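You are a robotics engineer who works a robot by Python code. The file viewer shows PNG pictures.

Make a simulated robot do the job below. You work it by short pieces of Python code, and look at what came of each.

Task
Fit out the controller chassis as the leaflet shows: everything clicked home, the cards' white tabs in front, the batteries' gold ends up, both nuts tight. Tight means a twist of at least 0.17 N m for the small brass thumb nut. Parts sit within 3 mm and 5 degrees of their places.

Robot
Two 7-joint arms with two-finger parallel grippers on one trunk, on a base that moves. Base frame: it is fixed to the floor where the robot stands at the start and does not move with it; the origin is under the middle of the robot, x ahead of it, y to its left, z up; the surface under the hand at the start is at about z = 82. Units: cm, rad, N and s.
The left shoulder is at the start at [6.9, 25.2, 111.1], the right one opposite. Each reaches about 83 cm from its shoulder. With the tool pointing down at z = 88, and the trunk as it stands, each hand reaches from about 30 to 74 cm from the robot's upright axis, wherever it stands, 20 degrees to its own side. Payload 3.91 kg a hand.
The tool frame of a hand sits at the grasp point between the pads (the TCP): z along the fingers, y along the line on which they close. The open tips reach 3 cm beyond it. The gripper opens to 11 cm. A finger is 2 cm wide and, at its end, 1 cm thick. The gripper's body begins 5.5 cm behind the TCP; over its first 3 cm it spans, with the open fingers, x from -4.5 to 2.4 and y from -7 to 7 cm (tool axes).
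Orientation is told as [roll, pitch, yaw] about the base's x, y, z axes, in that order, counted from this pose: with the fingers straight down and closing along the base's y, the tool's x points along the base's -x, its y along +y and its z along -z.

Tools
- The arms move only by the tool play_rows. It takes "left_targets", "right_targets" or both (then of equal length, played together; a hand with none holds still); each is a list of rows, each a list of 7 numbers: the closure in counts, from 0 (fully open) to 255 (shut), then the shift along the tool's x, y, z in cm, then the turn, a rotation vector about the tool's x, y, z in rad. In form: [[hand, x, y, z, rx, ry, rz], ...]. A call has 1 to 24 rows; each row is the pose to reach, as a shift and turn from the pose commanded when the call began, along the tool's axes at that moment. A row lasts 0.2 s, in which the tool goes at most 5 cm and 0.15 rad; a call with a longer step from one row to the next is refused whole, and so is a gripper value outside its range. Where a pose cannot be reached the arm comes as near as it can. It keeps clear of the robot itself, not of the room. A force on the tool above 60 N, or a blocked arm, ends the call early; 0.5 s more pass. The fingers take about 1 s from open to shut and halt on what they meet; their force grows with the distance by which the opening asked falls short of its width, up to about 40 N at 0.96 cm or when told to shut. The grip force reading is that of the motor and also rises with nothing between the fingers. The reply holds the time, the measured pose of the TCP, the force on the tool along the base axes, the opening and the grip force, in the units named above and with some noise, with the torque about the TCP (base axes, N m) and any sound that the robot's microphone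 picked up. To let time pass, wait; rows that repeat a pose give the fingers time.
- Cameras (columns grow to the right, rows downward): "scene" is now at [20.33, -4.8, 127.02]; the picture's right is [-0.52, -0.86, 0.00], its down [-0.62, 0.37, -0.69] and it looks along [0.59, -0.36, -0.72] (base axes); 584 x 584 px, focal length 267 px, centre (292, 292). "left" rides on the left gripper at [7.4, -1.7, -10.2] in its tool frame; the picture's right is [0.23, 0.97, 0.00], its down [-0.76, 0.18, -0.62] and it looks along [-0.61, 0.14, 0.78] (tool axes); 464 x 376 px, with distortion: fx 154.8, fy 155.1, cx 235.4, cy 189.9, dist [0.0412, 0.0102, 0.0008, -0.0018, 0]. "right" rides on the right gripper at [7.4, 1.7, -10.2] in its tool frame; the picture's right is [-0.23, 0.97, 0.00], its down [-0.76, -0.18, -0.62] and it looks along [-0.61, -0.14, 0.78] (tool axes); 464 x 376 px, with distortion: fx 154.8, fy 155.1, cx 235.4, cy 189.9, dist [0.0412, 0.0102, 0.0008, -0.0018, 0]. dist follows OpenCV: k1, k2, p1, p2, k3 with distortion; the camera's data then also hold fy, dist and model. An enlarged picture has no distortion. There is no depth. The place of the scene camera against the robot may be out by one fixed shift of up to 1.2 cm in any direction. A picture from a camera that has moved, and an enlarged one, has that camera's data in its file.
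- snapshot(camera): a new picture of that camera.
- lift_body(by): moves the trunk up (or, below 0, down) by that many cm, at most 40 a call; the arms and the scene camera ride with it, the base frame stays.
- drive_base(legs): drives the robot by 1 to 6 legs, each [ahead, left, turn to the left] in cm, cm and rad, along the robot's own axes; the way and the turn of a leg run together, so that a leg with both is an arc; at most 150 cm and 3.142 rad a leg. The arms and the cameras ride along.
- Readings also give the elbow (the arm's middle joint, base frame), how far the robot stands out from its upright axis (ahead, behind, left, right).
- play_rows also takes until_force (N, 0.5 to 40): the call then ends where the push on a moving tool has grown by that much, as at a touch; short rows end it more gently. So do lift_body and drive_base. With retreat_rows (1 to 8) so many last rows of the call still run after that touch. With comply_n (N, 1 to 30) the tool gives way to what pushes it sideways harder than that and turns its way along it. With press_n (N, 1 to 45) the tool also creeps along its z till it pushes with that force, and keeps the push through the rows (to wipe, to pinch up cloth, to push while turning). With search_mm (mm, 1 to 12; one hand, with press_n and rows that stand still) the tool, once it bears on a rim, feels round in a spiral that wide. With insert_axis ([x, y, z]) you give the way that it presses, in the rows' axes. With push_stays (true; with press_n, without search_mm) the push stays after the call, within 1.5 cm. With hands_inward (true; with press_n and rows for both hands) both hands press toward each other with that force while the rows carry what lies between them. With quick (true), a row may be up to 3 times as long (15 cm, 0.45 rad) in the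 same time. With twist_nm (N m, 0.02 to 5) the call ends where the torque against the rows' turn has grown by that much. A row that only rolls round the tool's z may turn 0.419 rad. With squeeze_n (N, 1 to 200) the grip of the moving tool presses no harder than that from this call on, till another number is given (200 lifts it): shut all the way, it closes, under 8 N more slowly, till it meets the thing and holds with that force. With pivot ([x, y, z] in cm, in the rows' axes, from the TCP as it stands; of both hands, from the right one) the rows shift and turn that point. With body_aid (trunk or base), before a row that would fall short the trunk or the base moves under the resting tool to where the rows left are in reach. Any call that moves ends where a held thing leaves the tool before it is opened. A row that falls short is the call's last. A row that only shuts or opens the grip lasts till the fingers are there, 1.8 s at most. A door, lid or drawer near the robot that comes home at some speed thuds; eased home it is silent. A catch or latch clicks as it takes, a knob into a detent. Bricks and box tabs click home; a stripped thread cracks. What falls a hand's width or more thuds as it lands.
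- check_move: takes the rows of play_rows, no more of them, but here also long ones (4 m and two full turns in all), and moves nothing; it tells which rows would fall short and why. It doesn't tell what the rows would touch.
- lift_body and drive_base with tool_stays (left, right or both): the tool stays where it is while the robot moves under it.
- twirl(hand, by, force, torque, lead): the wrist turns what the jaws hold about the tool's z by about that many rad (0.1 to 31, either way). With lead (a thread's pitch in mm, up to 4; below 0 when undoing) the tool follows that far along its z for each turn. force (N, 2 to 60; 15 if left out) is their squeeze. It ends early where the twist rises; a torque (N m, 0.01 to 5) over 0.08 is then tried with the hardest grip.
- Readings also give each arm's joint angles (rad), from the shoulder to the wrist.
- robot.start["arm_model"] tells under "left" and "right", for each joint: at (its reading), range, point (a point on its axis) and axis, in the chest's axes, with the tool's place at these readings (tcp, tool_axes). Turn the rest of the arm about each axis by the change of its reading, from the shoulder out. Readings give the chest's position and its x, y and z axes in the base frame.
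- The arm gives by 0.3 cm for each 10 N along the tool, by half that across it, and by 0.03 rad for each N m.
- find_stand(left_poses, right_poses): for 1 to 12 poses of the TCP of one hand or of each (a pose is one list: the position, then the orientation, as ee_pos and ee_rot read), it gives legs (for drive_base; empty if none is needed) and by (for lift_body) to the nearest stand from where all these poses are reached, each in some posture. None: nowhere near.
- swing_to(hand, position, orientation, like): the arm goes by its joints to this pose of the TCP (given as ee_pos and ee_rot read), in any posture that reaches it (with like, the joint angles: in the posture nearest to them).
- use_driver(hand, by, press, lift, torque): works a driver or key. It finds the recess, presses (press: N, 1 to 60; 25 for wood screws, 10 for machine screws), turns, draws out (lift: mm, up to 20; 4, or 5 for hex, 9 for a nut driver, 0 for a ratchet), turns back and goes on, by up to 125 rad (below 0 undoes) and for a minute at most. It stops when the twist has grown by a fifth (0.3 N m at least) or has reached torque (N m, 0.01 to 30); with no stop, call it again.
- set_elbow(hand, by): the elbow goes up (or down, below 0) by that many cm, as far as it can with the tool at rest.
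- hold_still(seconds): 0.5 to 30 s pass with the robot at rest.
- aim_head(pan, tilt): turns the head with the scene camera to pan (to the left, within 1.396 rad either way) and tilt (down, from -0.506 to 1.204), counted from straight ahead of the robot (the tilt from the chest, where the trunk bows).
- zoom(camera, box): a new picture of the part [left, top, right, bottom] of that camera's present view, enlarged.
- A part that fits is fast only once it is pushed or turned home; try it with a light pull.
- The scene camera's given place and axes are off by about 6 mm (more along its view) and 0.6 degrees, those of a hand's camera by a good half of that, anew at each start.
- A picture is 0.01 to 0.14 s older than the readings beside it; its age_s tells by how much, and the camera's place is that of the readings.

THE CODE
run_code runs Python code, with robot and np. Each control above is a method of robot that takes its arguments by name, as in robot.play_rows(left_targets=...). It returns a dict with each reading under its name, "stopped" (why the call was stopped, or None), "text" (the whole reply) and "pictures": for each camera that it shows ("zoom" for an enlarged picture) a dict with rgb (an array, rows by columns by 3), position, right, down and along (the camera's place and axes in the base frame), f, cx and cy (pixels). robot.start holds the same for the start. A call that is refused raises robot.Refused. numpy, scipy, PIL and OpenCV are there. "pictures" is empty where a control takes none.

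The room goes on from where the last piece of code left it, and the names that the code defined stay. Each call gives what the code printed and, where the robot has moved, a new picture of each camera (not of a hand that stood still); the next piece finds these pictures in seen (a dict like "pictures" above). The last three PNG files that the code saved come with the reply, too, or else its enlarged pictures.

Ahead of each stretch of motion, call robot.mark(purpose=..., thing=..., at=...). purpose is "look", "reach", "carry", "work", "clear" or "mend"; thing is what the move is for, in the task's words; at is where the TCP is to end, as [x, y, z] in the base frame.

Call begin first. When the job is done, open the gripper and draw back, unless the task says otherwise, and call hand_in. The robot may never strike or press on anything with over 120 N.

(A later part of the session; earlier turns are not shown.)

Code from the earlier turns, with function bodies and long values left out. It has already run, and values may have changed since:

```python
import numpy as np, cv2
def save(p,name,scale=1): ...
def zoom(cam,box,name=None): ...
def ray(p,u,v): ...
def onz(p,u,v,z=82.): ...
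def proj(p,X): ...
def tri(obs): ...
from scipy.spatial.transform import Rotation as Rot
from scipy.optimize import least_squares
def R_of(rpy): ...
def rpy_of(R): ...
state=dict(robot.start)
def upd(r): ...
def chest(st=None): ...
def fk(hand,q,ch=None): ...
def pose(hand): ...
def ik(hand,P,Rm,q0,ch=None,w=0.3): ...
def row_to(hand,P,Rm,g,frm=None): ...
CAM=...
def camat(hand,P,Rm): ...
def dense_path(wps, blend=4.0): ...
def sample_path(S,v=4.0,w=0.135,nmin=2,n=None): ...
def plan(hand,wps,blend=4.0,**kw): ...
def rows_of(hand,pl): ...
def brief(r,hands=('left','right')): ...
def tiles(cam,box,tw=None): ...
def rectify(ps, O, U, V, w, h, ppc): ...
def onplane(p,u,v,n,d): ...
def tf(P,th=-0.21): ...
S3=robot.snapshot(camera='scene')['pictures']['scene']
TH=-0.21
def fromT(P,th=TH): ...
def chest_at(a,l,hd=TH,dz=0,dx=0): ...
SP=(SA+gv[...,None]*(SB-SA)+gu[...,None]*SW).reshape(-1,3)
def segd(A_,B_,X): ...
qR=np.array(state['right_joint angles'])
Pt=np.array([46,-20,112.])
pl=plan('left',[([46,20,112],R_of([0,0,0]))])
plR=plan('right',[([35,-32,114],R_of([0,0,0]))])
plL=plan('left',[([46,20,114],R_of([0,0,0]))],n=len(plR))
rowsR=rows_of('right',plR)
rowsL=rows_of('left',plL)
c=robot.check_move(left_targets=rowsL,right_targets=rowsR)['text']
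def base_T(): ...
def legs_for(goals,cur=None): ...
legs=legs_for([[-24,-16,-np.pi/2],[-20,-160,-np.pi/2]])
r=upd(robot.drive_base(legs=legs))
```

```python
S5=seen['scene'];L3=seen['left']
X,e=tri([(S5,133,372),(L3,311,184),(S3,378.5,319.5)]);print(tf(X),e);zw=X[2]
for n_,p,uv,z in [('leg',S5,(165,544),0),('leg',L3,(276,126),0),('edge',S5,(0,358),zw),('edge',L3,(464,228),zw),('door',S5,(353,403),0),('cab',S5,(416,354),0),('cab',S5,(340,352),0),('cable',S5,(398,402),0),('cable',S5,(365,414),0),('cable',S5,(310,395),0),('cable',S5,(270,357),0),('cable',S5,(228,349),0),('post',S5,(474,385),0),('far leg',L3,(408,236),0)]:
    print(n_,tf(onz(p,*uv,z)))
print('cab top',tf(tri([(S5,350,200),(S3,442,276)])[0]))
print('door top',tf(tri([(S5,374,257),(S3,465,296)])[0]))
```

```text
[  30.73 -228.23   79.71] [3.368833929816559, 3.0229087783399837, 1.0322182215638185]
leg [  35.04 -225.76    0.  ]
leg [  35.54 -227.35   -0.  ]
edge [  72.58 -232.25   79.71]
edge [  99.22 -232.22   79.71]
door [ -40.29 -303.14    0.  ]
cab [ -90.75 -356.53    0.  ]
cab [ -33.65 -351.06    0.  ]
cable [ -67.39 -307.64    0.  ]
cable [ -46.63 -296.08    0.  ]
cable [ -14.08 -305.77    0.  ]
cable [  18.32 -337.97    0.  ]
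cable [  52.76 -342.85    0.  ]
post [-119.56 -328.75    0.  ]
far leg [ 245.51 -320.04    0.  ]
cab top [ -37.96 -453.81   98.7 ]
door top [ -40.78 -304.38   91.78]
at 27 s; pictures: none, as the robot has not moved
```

```python
legs=legs_for([[-19,-222,-np.pi/2],[38,-279,0],[100,-279,0],[155,-224,np.pi/2]]);print(legs)
robot.mark(purpose='reach',thing='front of the bench, for the cards',at=list(fromT([135,-178,114])))
r=upd(robot.drive_base(legs=legs));brief(r);print(base_T())
```

```text
[[62.07320236702683, 2.1395091210458883, 0.013203673205103517], [89.5353906273091, 4.970212609662301e-15, 1.5707963267948966], [62.0, 0.0, 0.0], [86.3937979737193, 4.79581918476187e-15, 1.5707963267948966]]
t 42.8 stopped None
  left [92.21, -198.55, 113.86] [0.001, -0.001, 1.404] F [0.6, -1.0, 0.4] M [-0.02, -0.02, 0.01] w 11.0 gf 0.0
  right [141.53, -217.88, 113.97] [0.003, 0.0, 1.396] F [-0.6, -0.2, 0.0] M [-0.02, 0.0, 0.0] w 11.01 gf 0.1
  | cut short: leg 2, 4
[ 153.7  -219.63    1.61]
at 43 s; pictures: scene, right, left
```

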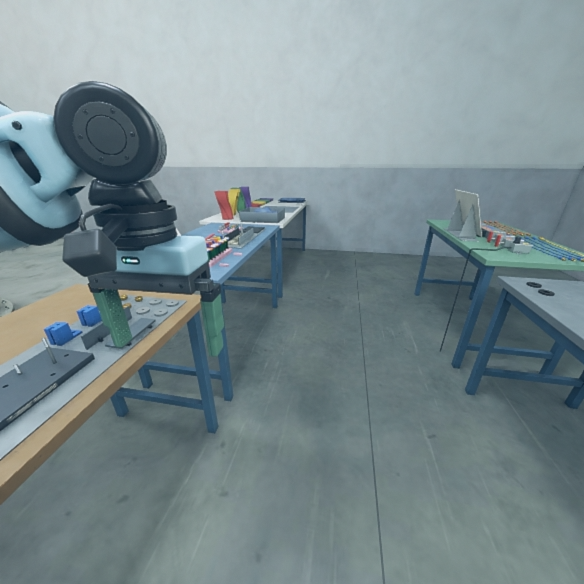

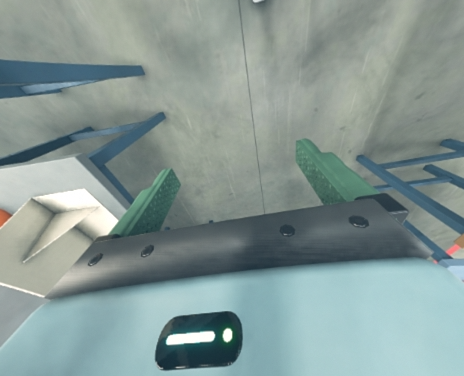

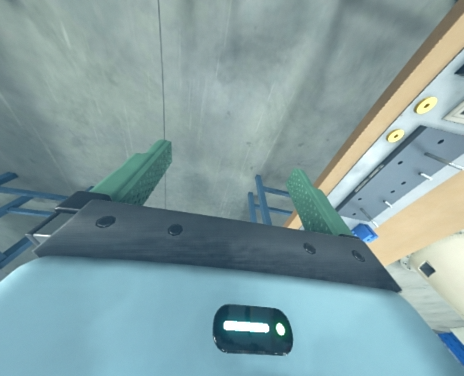

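```python
legs=legs_for([[157,-85,np.pi/2],[138,-18,np.pi]]);print(legs)
robot.mark(purpose='reach',thing='front of the bench, for the cards',at=list(fromT([92,-38,114])))
r=upd(robot.drive_base(legs=legs));brief(r);print(base_T())
r=upd(robot.aim_head(pan=0.0,tilt=0.95))
```

```text
[[134.5423409840592, -6.206162030424737, -0.04320367320510332], [67.54424205218056, -37.69911184307751, 1.5707963267948966]]
t 53.5 stopped None
  left [81.13, -56.78, 113.88] [0.0, -0.001, 2.954] F [0.1, -0.3, 0.1] M [0.0, -0.04, -0.02] w 11.0 gf 0.1
  right [101.49, -7.77, 113.85] [0.002, -0.002, 2.943] F [-1.2, -0.5, 0.5] M [-0.02, 0.03, 0.01] w 11.01 gf 0.1
  | cut short: leg 2
[136.68 -17.82   3.16]
at 55 s; pictures: scene, right, left
```

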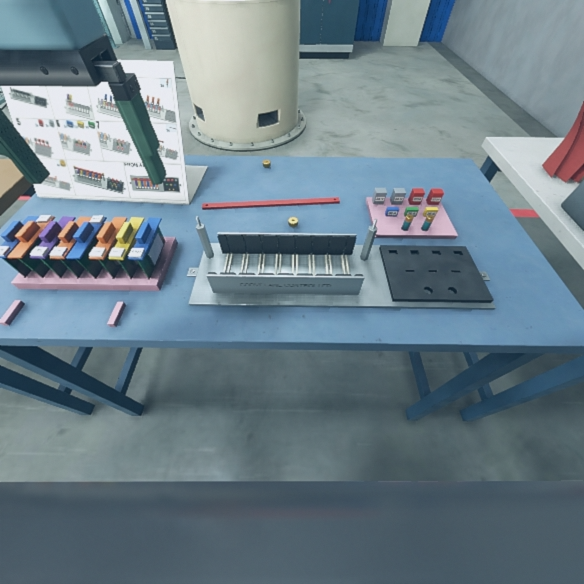

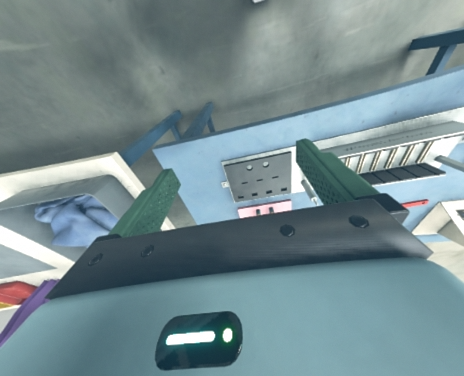

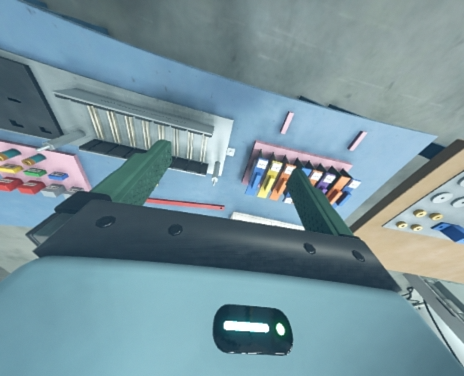

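```python
S6=seen['scene'];L4=seen['left'];R4=seen['right']
TS6=tiles('scene',[0,130,510,335]);print(len(TS6))
TL4=tiles('left',[20,70,380,225]);TR4=tiles('right',[210,140,464,225])
za=zoom('scene',[0,60,190,250],'z1.png');zb=zoom('scene',[185,150,385,350],'z2.png');zc=zoom('scene',[360,175,500,315],'z3.png')
for n_,uv in [('edge',(10,339)),('edge',(300,343)),('edge',(580,347))]: print(n_,tf(onz(S6,*uv)))
```

```text
18
edge [ 95.79 -69.01  82.  ]
edge [ 95.48 -17.09  82.  ]
edge [95.21 32.1  82.  ]
at 55 s; pictures: z1.png, z2.png, z3.png
```

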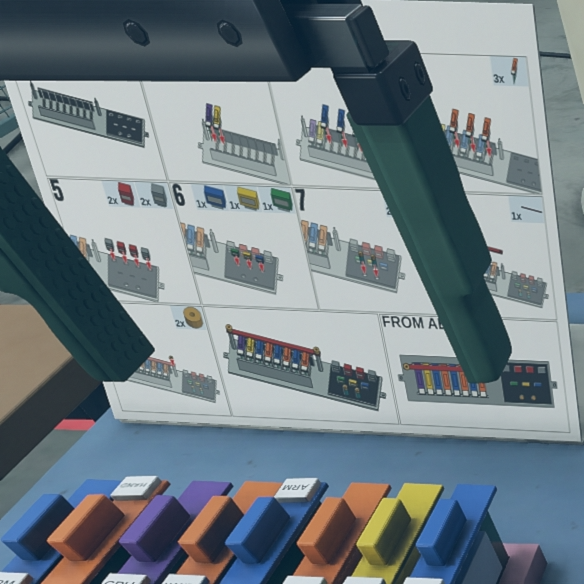

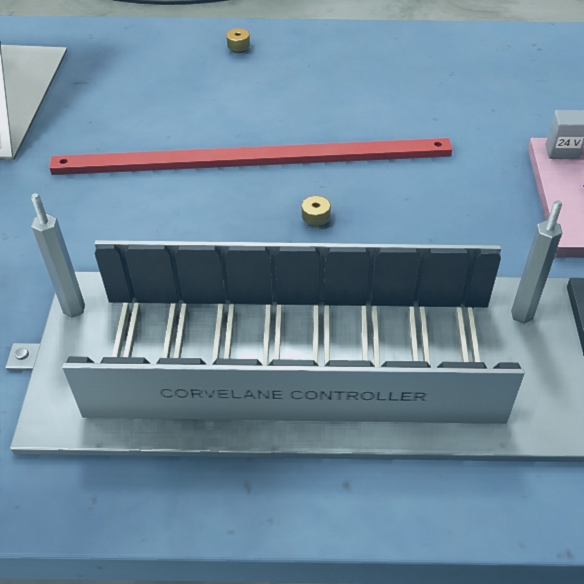

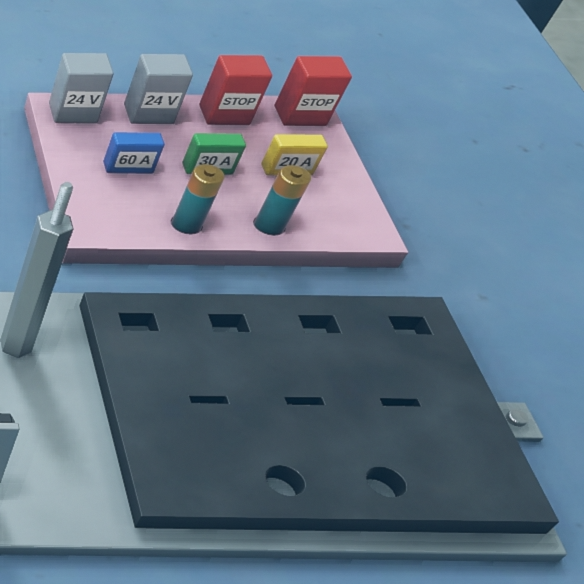

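```python
a_=tf(onz(zb,11,449,82.4));b_=tf(onz(zc,566,555,82.4));print(a_,b_,np.arctan2(b_[0]-a_[0],b_[1]-a_[1]))
legs=legs_for([[118,-17,np.pi]]);print(legs)
robot.mark(purpose='reach',thing='cards in the rack',at=list(fromT([72,-37,114])))
r=upd(robot.drive_base(legs=legs));print(r['text']);print(base_T())
```

```text
[ 87.89 -38.67  82.4 ] [87.62 20.36 82.4 ] -0.0044882555515517114
[[18.63452244584459, -1.0059512522121052, -0.021407346410206696]]
time_s: 56.9
left_ee_pos: [62.89, -50.89, 114.03]
left_ee_rot: [0.001, 0.0, 2.928]
left_contact_force: [-0.3, -0.3, 0.8]
left_moment: [0.02, 0.01, 0.01]
left_gripper_width: 11.0
left_grip_force: 0.1
left_joint angles: [2.525, 0.728, -1.487, 1.78, 1.991, -1.862, 1.129]
left_elbow: [72.25, -78.24, 123.01]
right_ee_pos: [84.47, -2.26, 113.91]
right_ee_rot: [0.002, -0.001, 2.919]
right_contact_force: [0.0, -0.7, 0.0]
right_moment: [0.0, 0.0, 0.0]
right_gripper_width: 11.01
right_grip_force: 0.0
right_joint angles: [0.295, 2.087, 0.726, 2.135, 2.251, -1.655, 0.848]
right_elbow: [110.55, 13.84, 128.46]
trunk travel left (down, up): [-37.5, 13.9]
robot x, y, heading: [111.87, -40.99, 2.933]
stands out: [50.7, 30.0, 51.9, 61.1]
chest position: [106.88, -39.92, 111.92]
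chest axes: [[-0.8552, 0.1859, -0.4838], [-0.2125, -0.9772, 0.0001], [-0.4727, 0.1029, 0.8752]]
head pan, tilt: [0.0, 0.948]
[117.96 -16.77   3.14]
at 57 s; pictures: scene, right, left
```

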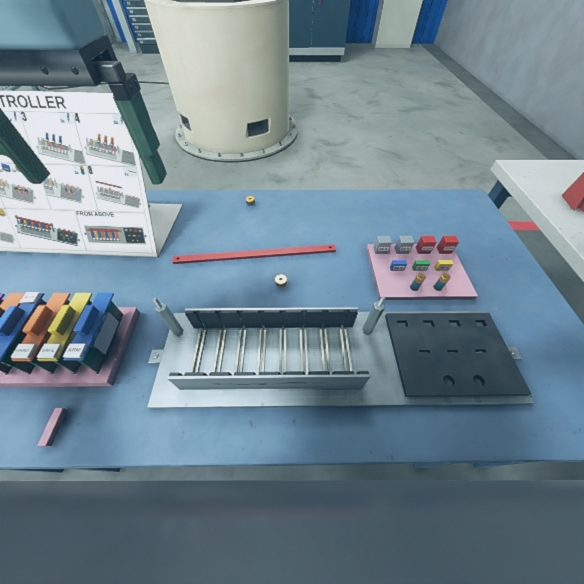

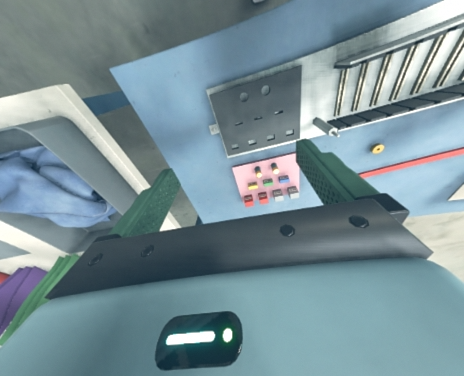

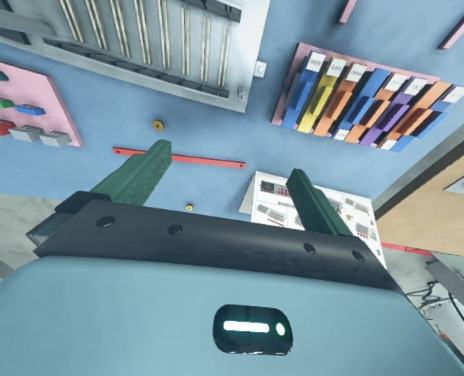

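```python
S7=seen['scene'];L5=seen['left'];R5=seen['right']
WO=np.array([111.87,-40.99,0]);WY=np.pi+TH;WR=Rot.from_euler('z',WY).as_matrix()
def toW(P): return (np.array(P,float)-WO)@WR
def toB(P): return WR@np.array(P,float)+WO
def RW(yaw=0,roll=0,pitch=0): return WR@R_of([roll,pitch,yaw])
def poseW(h):
    p,r_=pose(h);return toW(p),rpy_of(WR.T@r_)
TS7=tiles('scene',[0,185,540,415]);TL5=tiles('left',[0,0,464,225]);TR5=tiles('right',[195,0,464,215])
for i in range(5):
    r=robot.snapshot(camera='left');p=r['pictures']['left'];print(p['position'].round(3).tolist(),p['along'].tolist(),r.get('left_ee_pos'),r.get('left_ee_rot'),r.get('time_s'))
za=zoom('left',[160,0,276,94],'z1.png');zb=zoom('left',[160,50,276,144],'z2.png');zc=zoom('left',[270,30,464,187],'z3.png')
```

```text
[70.5, -50.86, 123.9] [-0.6243, -0.0112, -0.7811] None None None
[70.5, -50.86, 123.9] [-0.6243, -0.0112, -0.7811] None None None
[70.5, -50.86, 123.9] [-0.6243, -0.0112, -0.7811] None None None
[70.5, -50.86, 123.9] [-0.6243, -0.0112, -0.7811] None None None
[70.5, -50.86, 123.9] [-0.6243, -0.0112, -0.7811] None None None
at 57 s; pictures: z1.png, z2.png, z3.png
```

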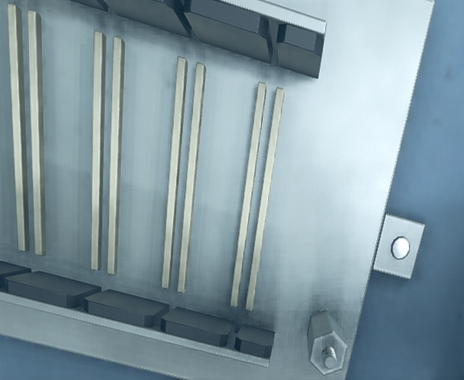

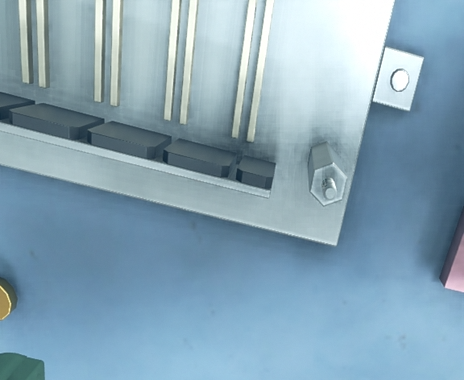

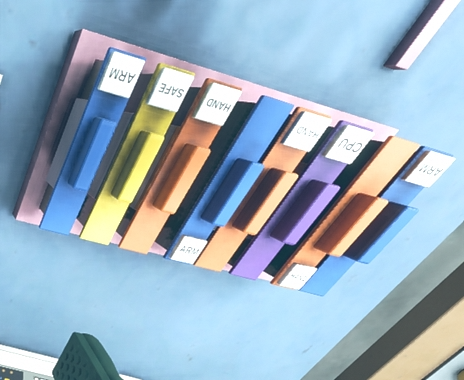

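```python
def ortho(ps,x0,x1,y0,y1,z,ppc=30,grid=1):
    # W frame; image top = x1, left = y1
    im=rectify(ps,toB([x1,y1,z]),WR@np.array([0,-1.,0]),WR@np.array([-1.,0,0]),y1-y0,x1-x0,ppc)
    im=np.ascontiguousarray(im)
    if grid:
        for y in np.arange(np.ceil(y0),y1+1e-6,grid):
            u=int(round((y1-y)*ppc-.5));cv2.line(im,(u,0),(u,6),(255,0,0),1)
            if y%2==0 or ppc>=50: cv2.putText(im,'%g'%y,(u-8,18),0,0.4,(255,0,0),1)
        for x in np.arange(np.ceil(x0),x1+1e-6,grid):
            v=int(round((x1-x)*ppc-.5));cv2.line(im,(0,v),(6,v),(255,0,0),1)
            if x%2==0 or ppc>=50: cv2.putText(im,'%g'%x,(8,v+4),0,0.4,(255,0,0),1)
    return im
save(np.vstack([ortho(T,28,50,-10,26,82.4,30) for T in (TS7,TL5)]),'z1.png')
save(np.vstack([ortho(T,28,50,-10,26,82.4,30) for T in (TS6,TL4)]),'z2.png')
```

```text
at 57 s; pictures: z1.png, z2.png
```

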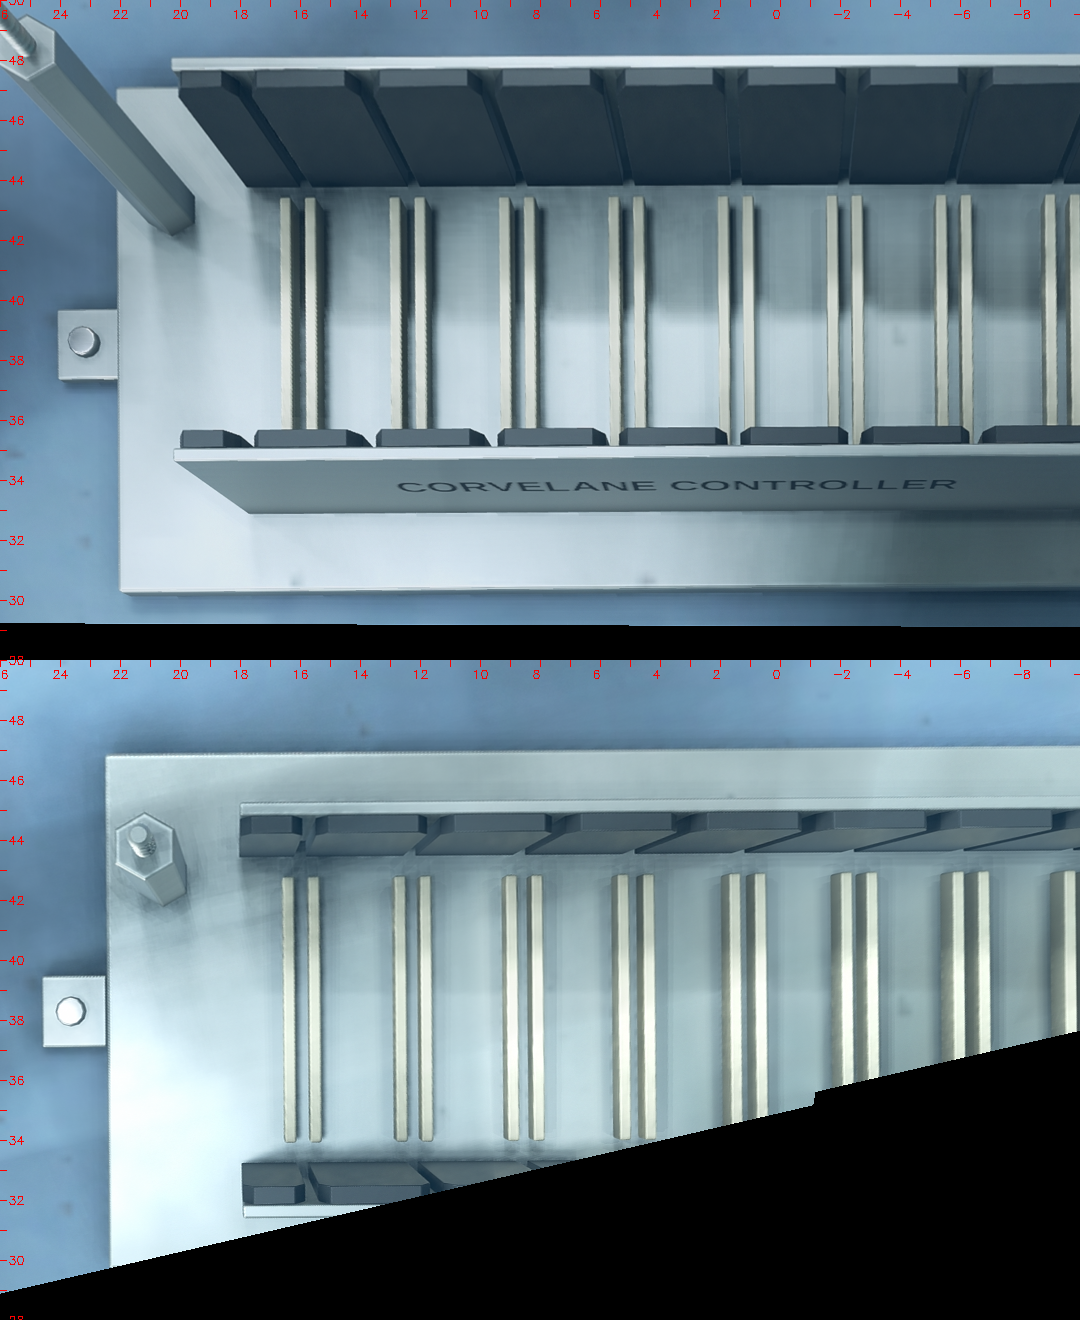

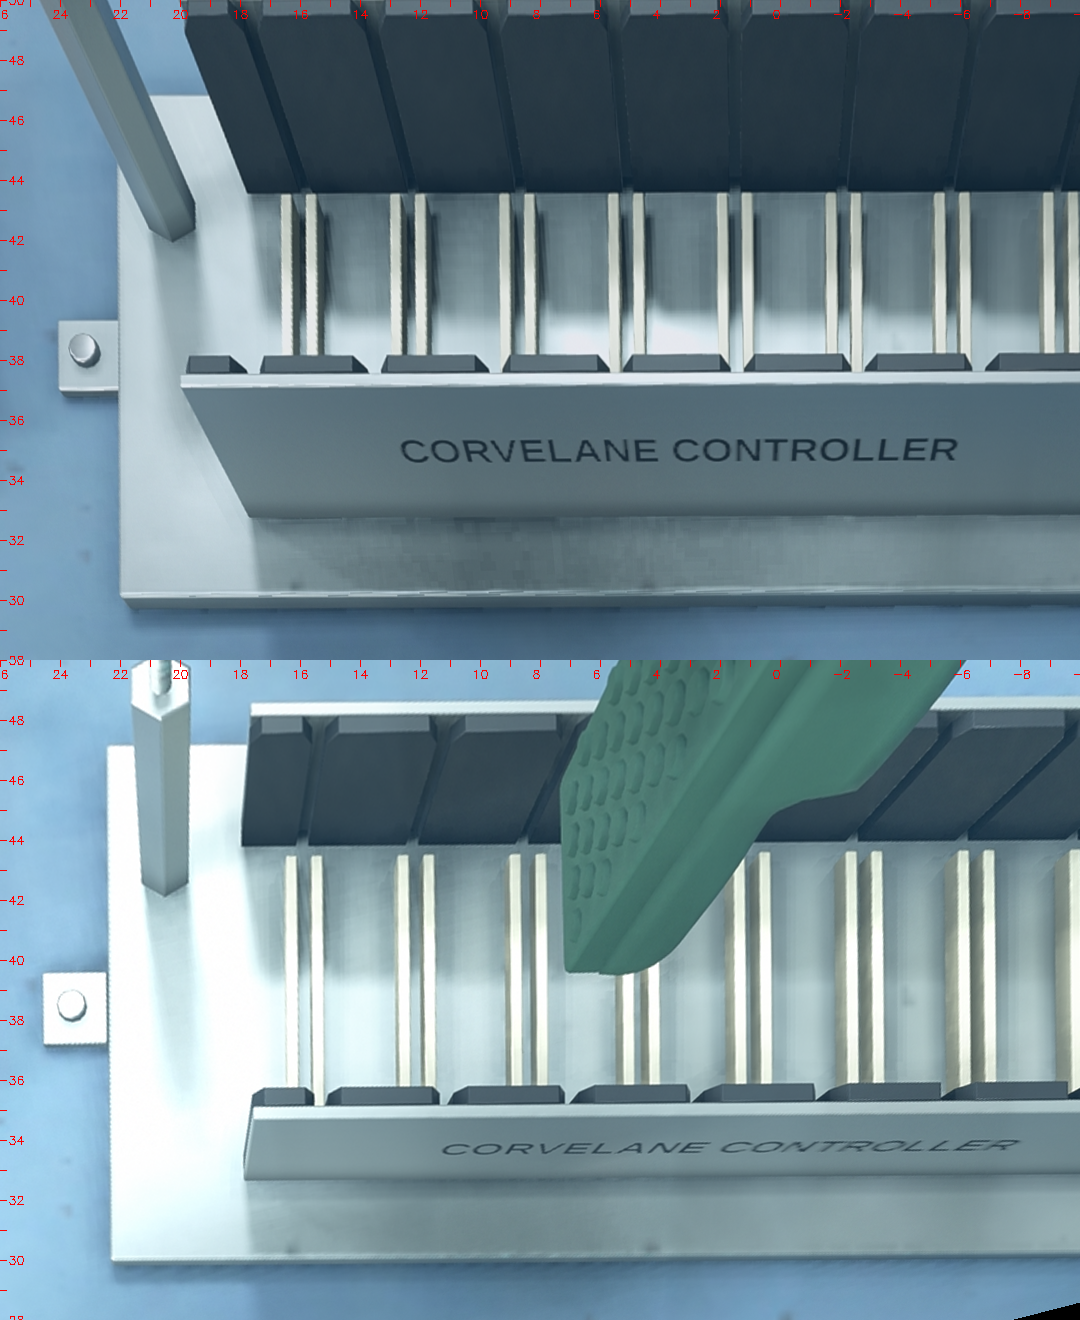

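```python
save(np.vstack([np.hstack([ortho(T,28,50,-39,-15,83.2,30) for T in Ts]) for Ts in ((TS7,TR5),(TS6,TR4))]),'z1.png')
save(np.vstack([ortho(T,32,50,25,60,90.5,36) for T in (TL5,TL4)]),'z2.png')
save(np.vstack([ortho(T,32,50,25,60,90.5,36) for T in (TS7,TS6)]),'z3.png')
```

```text
at 57 s; pictures: z1.png, z2.png, z3.png
```

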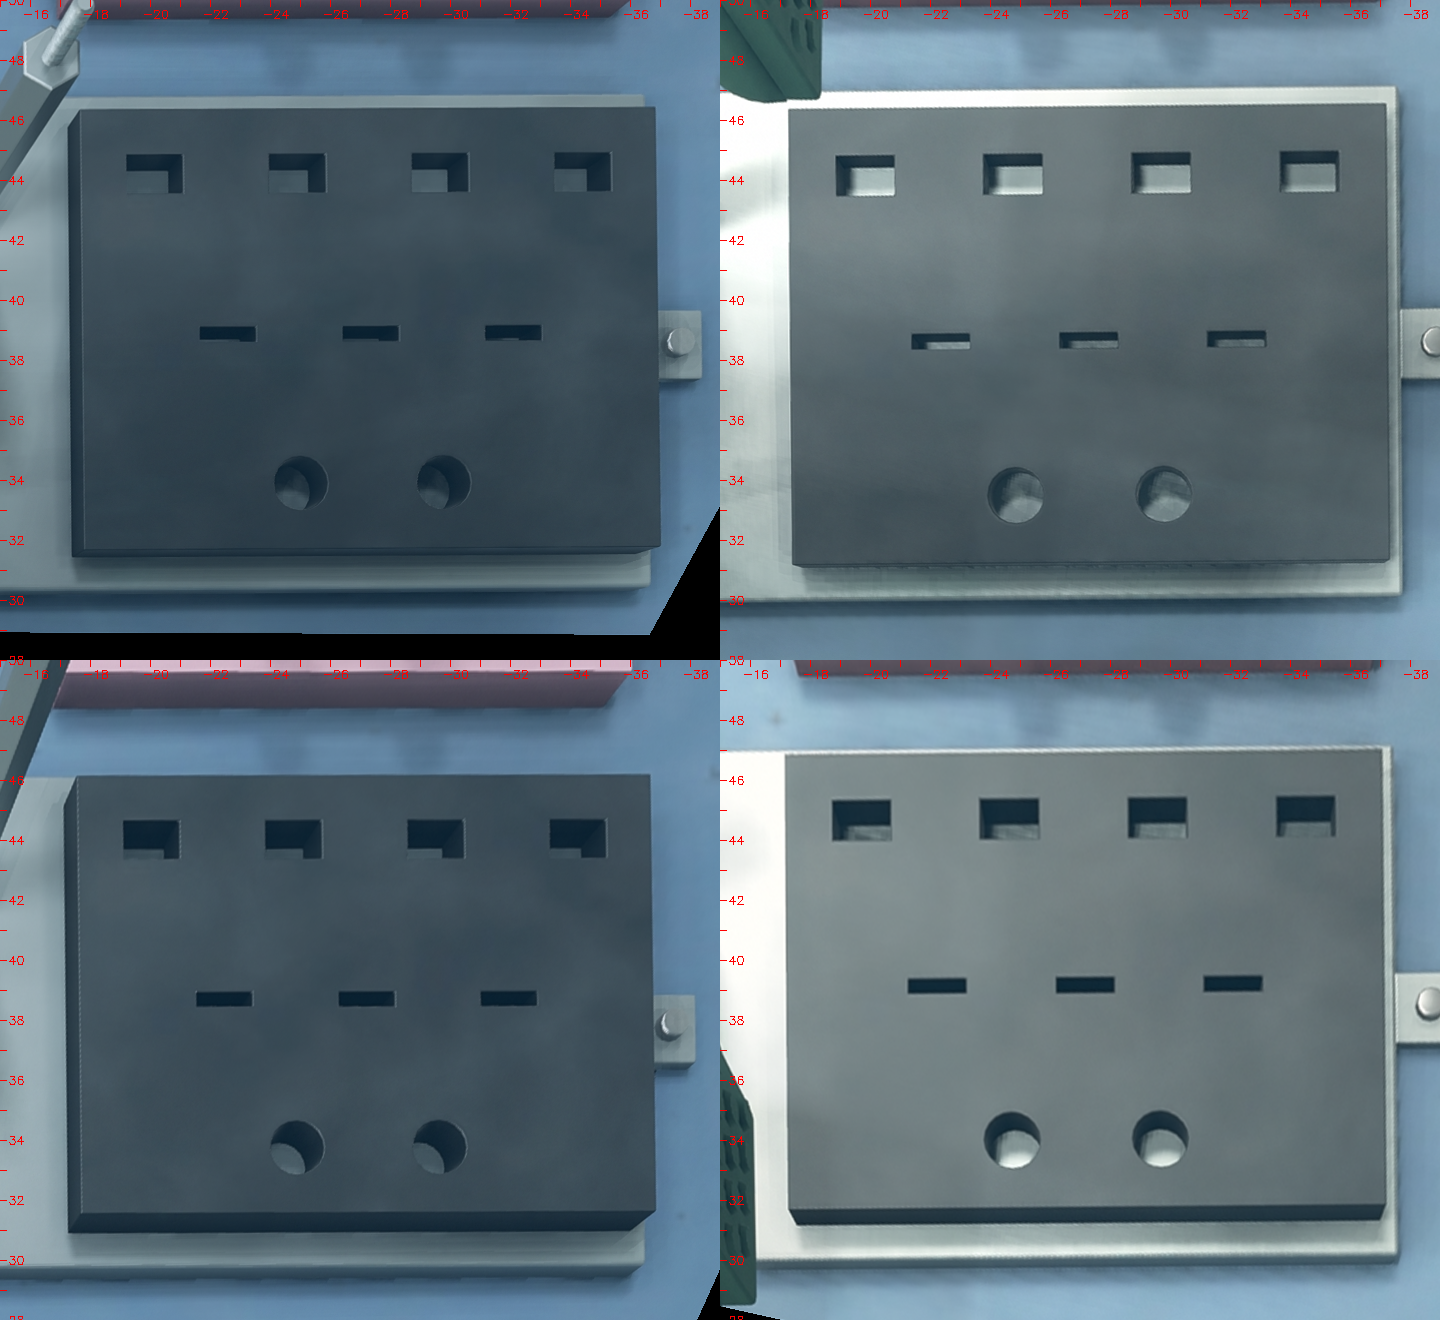

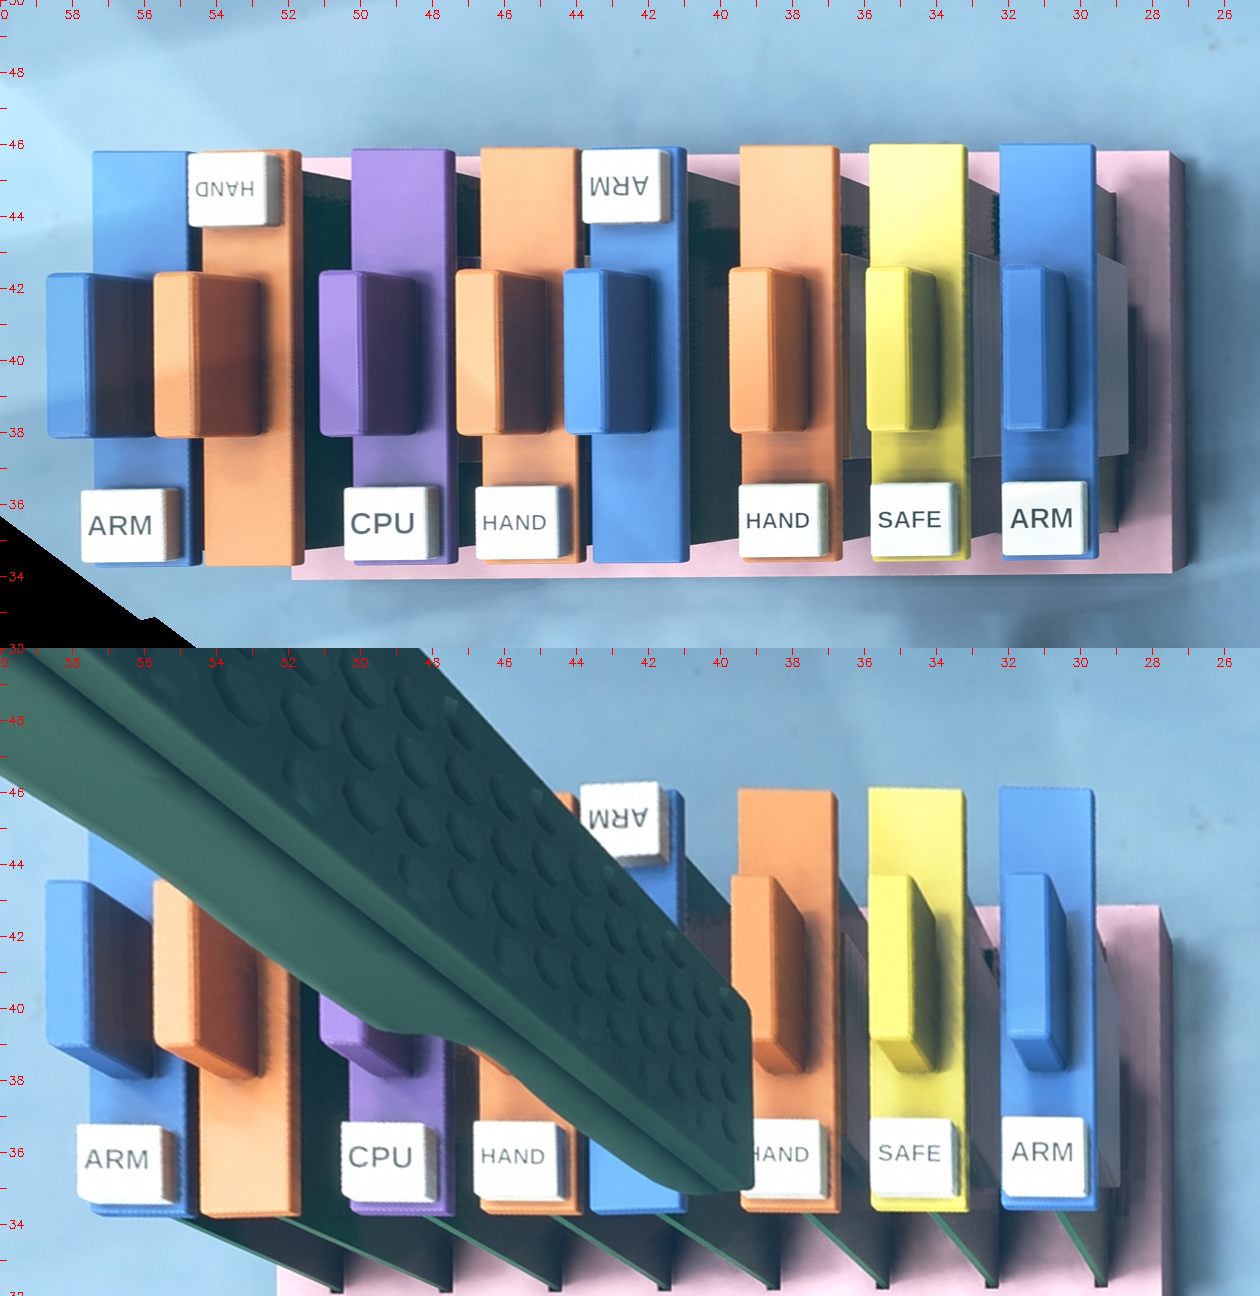

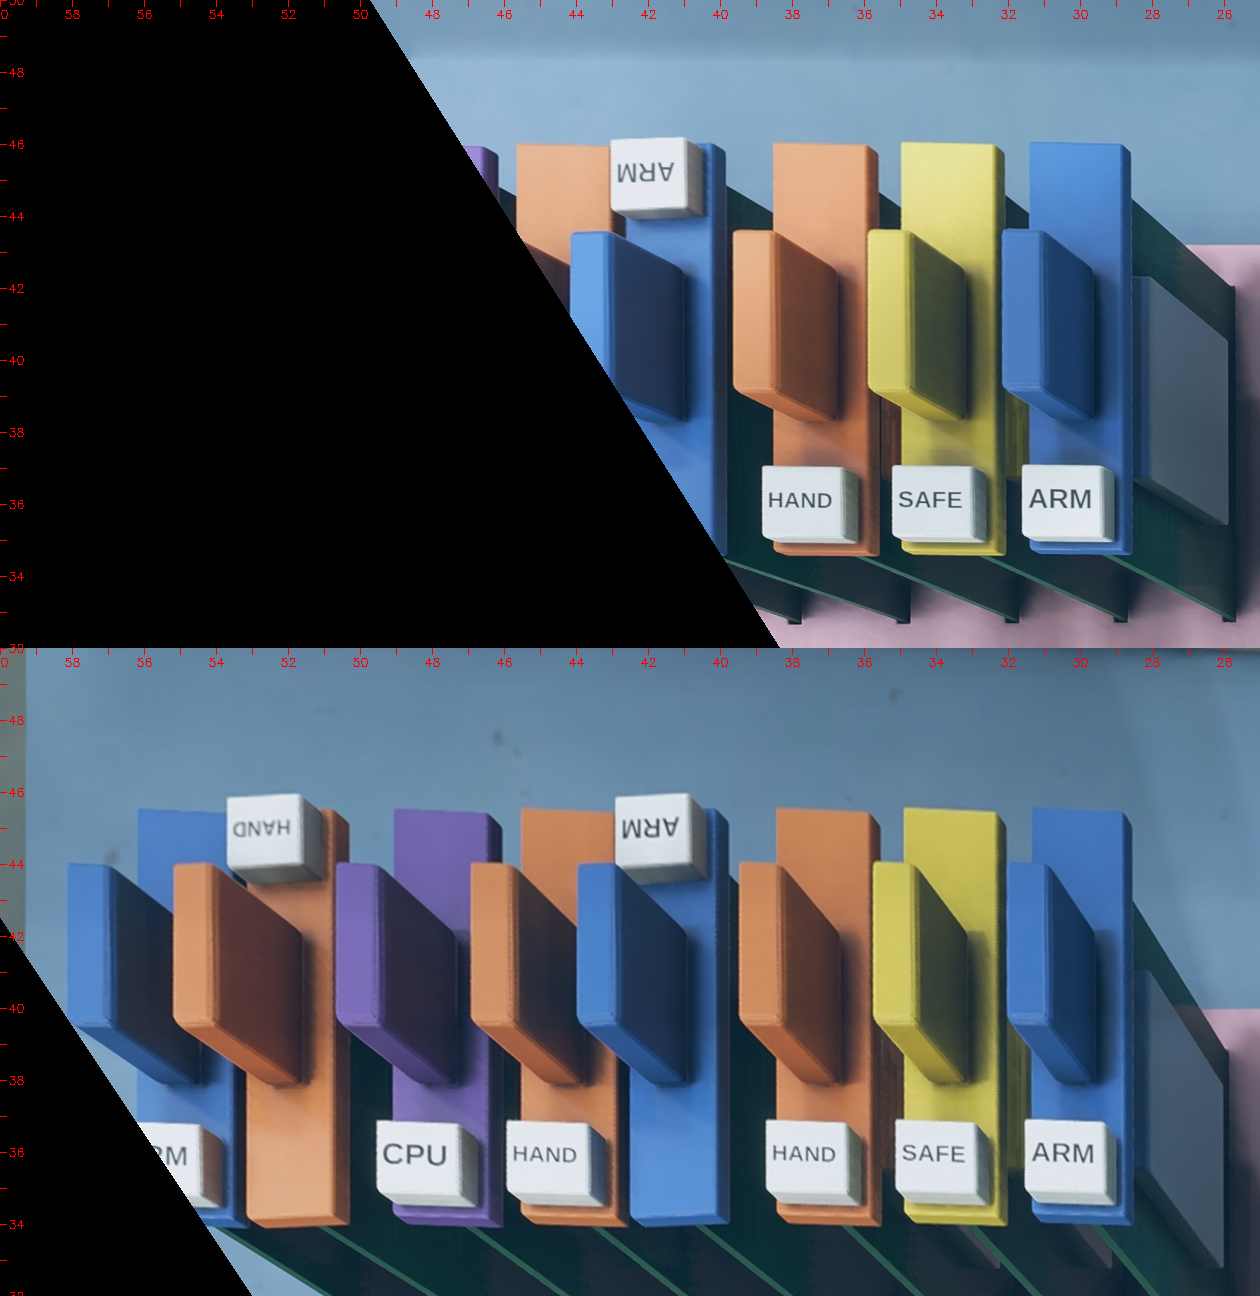

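```python
VIEWS={};OBS={}
def addview(name,cam,ts): VIEWS[name]=dict(cam=cam,ts=ts,p=np.array(ts[0]['position'],float),R=Rot.from_matrix(np.array([ts[0]['right'],ts[0]['down'],ts[0]['along']]).T).as_matrix())
for nme,cam,ts in [('S7','scene',TS7),('S6','scene',TS6),('L5','left',TL5),('L4','left',TL4),('R5','right',TR5),('R4','right',TR4)]: addview(nme,cam,ts)
CORR={c:np.zeros(6) for c in('scene','left','right')};VC={}
def vpose(v,corr=True):
    V=VIEWS[v]
    if not corr: return V['p'],V['R']
    c=CORR[V['cam']];d=VC.get(v,np.zeros(6))
    return V['p']+V['R']@(c[:3]+d[:3]),V['R']@Rot.from_rotvec(c[3:]+d[3:]).as_matrix()
def cts(v):
    p,Rm=vpose(v);return [dict(t,position=p,right=Rm[:,0],down=Rm[:,1],along=Rm[:,2]) for t in VIEWS[v]['ts']]
def opick(v,x1,y1,z,ppc,pts,corr=True):
    p,Rm=vpose(v,corr)
    for k,(u,w) in pts.items():
        X=toB([x1-(w+.5)/ppc,y1-(u+.5)/ppc,z]);d=Rm.T@(X-p);OBS[(k,v)]=d/np.linalg.norm(d)
a=(50,26,82.4,30)
opick('S7',*a,dict(pFL=(121,592),pBL=(117,88),tabB=(58,310),tabF=(59,380),wB=(172,58),wF=(174,461),gB=(247,186),wFb=(249,513),r1=(281,198),r4=(609,197),r8=(1045,195)),False)
opick('L5',*a,dict(pBL=(106,96),tabB=(43,317),tabF=(44,387),wB=(240,143),wF=(244,557),gB=(240,196),r1=(283,218),r4=(617,215),r8=(1064,212)),False)
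opick('S6',*a,dict(pFL=(121,596),pBL=(118,96),tabB=(59,321),tabF=(59,391),gB=(247,192),wF=(181,387),wFb=(249,517),r1=(281,195),r4=(609,193),r8=(1043,192)),False)
opick('L4',*a,dict(pFL=(111,600),pBL=(108,85),tabB=(43,312),tabF=(44,385),wB=(251,43),gB=(242,186),wF=(252,459),wFb=(245,519),r1=(286,196),r8=(1068,190)),False)
a=(50,-15,83.2,30);K=['nBL','nBR','nFR','nFL','h1','h2','h3','h4','f1','f2','f3','b1','b2','pFR','pBR']
opick('S7',*a,dict(zip(K,[(80,111),(655,107),(660,546),(84,549),(126,155),(269,154),(412,153),(555,153),(200,327),(343,325),(485,325),(301,483),(444,482),(650,585),(643,95)])),False)
opick('R5',*a,dict(zip(K,[(68,109),(666,103),(669,560),(72,564),(116,155),(263,154),(411,152),(560,151),(191,334),(339,332),(487,331),(295.5,494),(444.5,493),(681,595),(677,87)])),False)
opick('S6',*a,dict(zip(K,[(77,115),(650,114),(655,550),(81,553),(123,161),(265,160),(407,159),(550,159),(196,332),(339,331),(481,331),(297.5,487),(440,486),(644,603)])),False)
opick('R4',*a,dict(zip(K,[(65,95),(662,89),(666,544),(69,549),(112,140),(259,139),(408,137),(556,136),(187,319),(336,317),(483,316),(292,480),(440.5,479),(677,594),(671,87)])),False)
a=(50,60,90.5,36)
opick('L5',*a,dict(c1=(1000,144),c2=(869,144),c3=(740,145),c5=(481,147),c6=(352,149),c8=(92,151),t1=(1002,481),t2=(871,482),t3=(739,484),t5=(476,486),t6=(344,488),t8=(81,490),k1=(1002,265),k2=(866,266),k3=(729,267),k4=(564,269),k5=(456,269),k6=(319,270),k7=(154,271),k8=(46,273)),False)
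opick('L4',*a,dict(c1=(1000,139),c2=(869,139),c3=(738,141),t1=(1002,469),t2=(871,470),t5=(473,474),t6=(341,474),t8=(77,476),k1=(1008,225),k2=(869,226),k3=(731,227),k7=(153,232),k8=(46,232)),False)
opick('S7',*a,dict(c1=(1030,142),c2=(901,142),c3=(773,143),c5=(516,144),t1=(1022,465),t2=(892,466),t3=(762,466),k1=(1002,229),k2=(868,230),k3=(733,231),k4=(570,233)),False)
opick('S6',*a,dict(c1=(1033,160),c2=(904,160),c3=(777,160),c5=(521,160),c6=(394,161),c8=(138,161),t1=(1025,472),t2=(895,472),t3=(766,472),t5=(507,472),t6=(377,473),k1=(1007,213),k2=(873,213),k3=(739,214),k4=(577,214),k5=(470,214),k6=(336,214),k7=(173,215),k8=(68,215)),False)
PT={};VSIG={}
def triv(k):
    A_=np.zeros((3,3));b=np.zeros(3)
    for (kk,v),d in OBS.items():
        if kk==k:
            p,Rm=vpose(v);dd=Rm@d;M=np.eye(3)-np.outer(dd,dd);A_+=M;b+=M@p
    return np.linalg.solve(A_,b)
def BA(extra=None,verbose=True):
    from scipy.sparse import lil_matrix
    cnt={}
    for k,v in OBS: cnt[k]=cnt.get(k,0)+1
    ks=[k for k in cnt if cnt[k]>=2];vs=sorted({v for k,v in OBS if k in ks});cs=list(CORR)
    ob=[(ks.index(k),vs.index(v),d) for (k,v),d in OBS.items() if k in ks]
    ik_=np.array([o[0] for o in ob]);iv=np.array([o[1] for o in ob]);D=np.array([o[2] for o in ob])
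    E1=np.cross(D,[0,1,0]);E1/=np.linalg.norm(E1,axis=1)[:,None];E2=np.cross(D,E1)
    P0=np.array([VIEWS[v]['p'] for v in vs]);R0_=np.array([VIEWS[v]['R'] for v in vs]);ic=np.array([cs.index(VIEWS[v]['cam']) for v in vs])
    sc=np.array([[.6,.6,.8,.01,.01,.01] if c=='scene' else [.3,.3,.4,.006,.006,.006] for c in cs])
    sv=np.array([VSIG.get(v,[.04]*3+[.0012]*3) for v in vs])
    x0=np.r_[np.array([CORR[c] for c in cs]).ravel(),np.array([VC.get(v,np.zeros(6)) for v in vs]).ravel(),np.array([triv(k) for k in ks]).ravel()]
    nv=len(vs)
    def un(x): return x[:18].reshape(3,6),x[18:18+6*nv].reshape(nv,6),x[18+6*nv:].reshape(-1,3)
    def f(x):
        c,d,X=un(x);t=c[ic]+d
        P=P0+np.einsum('nij,nj->ni',R0_,t[:,:3]);Rm=R0_@Rot.from_rotvec(t[:,3:]).as_matrix()
        q=np.einsum('nji,nj->ni',Rm[iv],X[ik_]-P[iv]);rr=np.linalg.norm(q,axis=1);q=q/rr[:,None]
        s=np.sqrt(0.0005**2+(0.015/rr)**2)
        e=np.c_[(q*E1).sum(1)/s,(q*E2).sum(1)/s].ravel();e=e/np.sqrt(np.sqrt(1+(e/2)**2))
        out=[e,(c/sc).ravel(),(d/sv).ravel()]
        if extra: out.append(np.array(extra({k:toW(X[i]) for i,k in enumerate(ks)},dict(zip(cs,c)))))
        return np.concatenate(out)
    s=least_squares(f,x0,x_scale='jac');c,d,X=un(s.x)
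    for i,k in enumerate(cs): CORR[k]=c[i].copy()
    for i,v in enumerate(vs): VC[v]=d[i].copy()
    for i,k in enumerate(ks): PT[k]=toW(X[i])
    cov=np.linalg.inv(s.jac.T@s.jac);sd=np.sqrt(np.diag(cov))
    if verbose:
        print('rms',np.sqrt(np.mean(s.fun[:2*len(ob)]**2)))
        for i,k in enumerate(cs): print(k,c[i,:3],np.degrees(c[i,3:]),'sd',sd[6*i:6*i+3],np.degrees(sd[6*i+3:6*i+6]))
        for i,v in enumerate(vs): print(' ',v,d[i,:3],np.degrees(d[i,3:]))
        print('pt sd',np.median(sd[18+6*nv:].reshape(-1,3),0))
def lev(X,c):
    o=[]
    for grp in (['nBL','nBR','nFR','nFL','h1','h2','h3','h4','f1','f2','f3','b1','b2'],['pFL','pBL','pFR','pBR'],['r1','r4','r8'],['wB','wF']):
        z=np.array([X[k][2] for k in grp]);o+=list((z-z.mean())/0.02)
    return o
BA(lev)
for k in PT: print(k,PT[k],end='; ')
```

```text
rms 0.35839732595560464
scene [-0.34  0.05 -1.13] [ 0.21  0.23 -0.09] sd [0.22 0.22 0.27] [0.11 0.11 0.12]
left [-0.11  0.11 -0.09] [0.16 0.06 0.13] sd [0.22 0.22 0.27] [0.13 0.11 0.12]
right [ 0.01 -0.14  0.32] [0.08 0.03 0.12] sd [0.22 0.21 0.27] [0.14 0.17 0.13]
  L4 [ 0.02 -0.    0.02] [ 0.01  0.   -0.01]
  L5 [-0.03  0.01 -0.02] [-0.01 -0.    0.01]
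  R4 [-0.02  0.02  0.01] [-0.05 -0.05  0.  ]
  R5 [ 0.02 -0.02 -0.  ] [0.05 0.05 0.  ]
  S6 [ 0.01  0.   -0.03] [ 0.03 -0.01 -0.01]
  S7 [-0.01 -0.    0.02] [-0.02  0.01  0.01]
pt sd [0.26 0.23 0.27]
pFL [29.76 22.2  83.06]; pBL [46.62 22.31 83.07]; tabB [39.35 24.47 82.72]; tabF [37.01 24.47 82.65]; wB [44.17 17.94 88.56]; wF [32.37 17.87 88.56]; gB [43.29 17.92 83.17]; wFb [32.35 17.84 83.22]; r1 [42.51 16.54 83.9 ]; r4 [42.58  5.76 83.9 ]; r8 [42.66 -8.6  83.9 ]; nBL [ 45.77 -17.58  84.16]; nBR [ 45.91 -36.87  84.16]; nFR [ 31.21 -36.96  84.16]; nFL [ 31.1  -17.69  84.16]; h1 [ 44.28 -19.12  84.16]; h2 [ 44.31 -23.88  84.17]; h3 [ 44.36 -28.66  84.17]; h4 [ 44.37 -33.46  84.17]; f1 [ 38.51 -21.55  84.17]; f2 [ 38.57 -26.34  84.17]; f3 [ 38.59 -31.1   84.17]; b1 [ 33.32 -24.92  84.17]; b2 [ 33.35 -29.72  84.16]; pFR [ 30.15 -37.55  83.07]; pBR [ 46.97 -37.4   83.06]; c1 [45.95 32.1  90.7 ]; c2 [45.95 35.73 90.7 ]; c3 [45.93 39.35 90.67]; c5 [45.88 46.54 90.69]; c6 [45.84 50.11 90.7 ]; c8 [45.79 57.31 90.72]; t1 [36.61 31.9  91.14]; t2 [36.58 35.49 91.16]; t3 [36.55 39.08 91.18]; t5 [36.5  46.3  91.18]; t6 [36.46 49.88 91.22]; t8 [36.41 57.06 91.25]; k1 [42.37 31.32 92.41]; k2 [42.35 34.93 92.4 ]; k3 [42.33 38.56 92.39]; k4 [42.28 42.89 92.41]; k5 [42.29 45.75 92.41]; k6 [42.27 49.35 92.42]; k7 [42.25 53.78 92.37]; k8 [42.2  56.53 92.43];
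at 57 s; pictures: none, as the robot has not moved
```

```python
def toolcam(hand,ts,corr=True):
    # the tiles' cameras expressed in the tool frame
    t,A_=CAM[hand];Rc=Rot.from_matrix(A_.T).as_matrix();c=CORR[hand] if corr else np.zeros(6)
    p=t+Rc@c[:3];Rm=Rc@Rot.from_rotvec(c[3:]).as_matrix()
    return [dict(x,position=p,right=Rm[:,0],down=Rm[:,1],along=Rm[:,2]) for x in ts]
for h,pp in (('left',L5),('right',R5)):
    P,Rm=pose(h);print(Rm.T@(pp['position']-P),(Rm.T@np.array([pp['right'],pp['down'],pp['along']]).T).T.round(4).tolist())
FL=tiles('left',[90,130,180,215])+tiles('left',[280,160,360,240]);FR=tiles('right',[105,160,185,240])+tiles('right',[290,130,380,215])
def padview(hand,ts,y,ppc=100):
    im=np.ascontiguousarray(rectify(toolcam(hand,ts),[-2,y,4],[1,0,0],[0,0,-1],4,7,ppc))
    for x in (-1,0,1): cv2.line(im,(int((x+2)*ppc),0),(int((x+2)*ppc),40),(255,0,0),1)
    for z in (3,2,1,0,-1,-2): cv2.line(im,(0,int((4-z)*ppc)),(40,int((4-z)*ppc)),(255,0,0),1)
    return im
save(np.hstack([padview('left',FL,-5.5),padview('left',FL,5.5),padview('right',FR,-5.5),padview('right',FR,5.5)]),'z1.png')
```

```text
[ 7.43 -1.63 -9.87] [[0.2292, 0.9734, 0.0007], [-0.7604, 0.1794, -0.6241], [-0.6077, 0.1425, 0.7812]]
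[  7.49   1.75 -10.17] [[-0.2274, 0.9738, 0.0007], [-0.7607, -0.1773, -0.6244], [-0.608, -0.1426, 0.7811]]
at 57 s; pictures: z1.png
```

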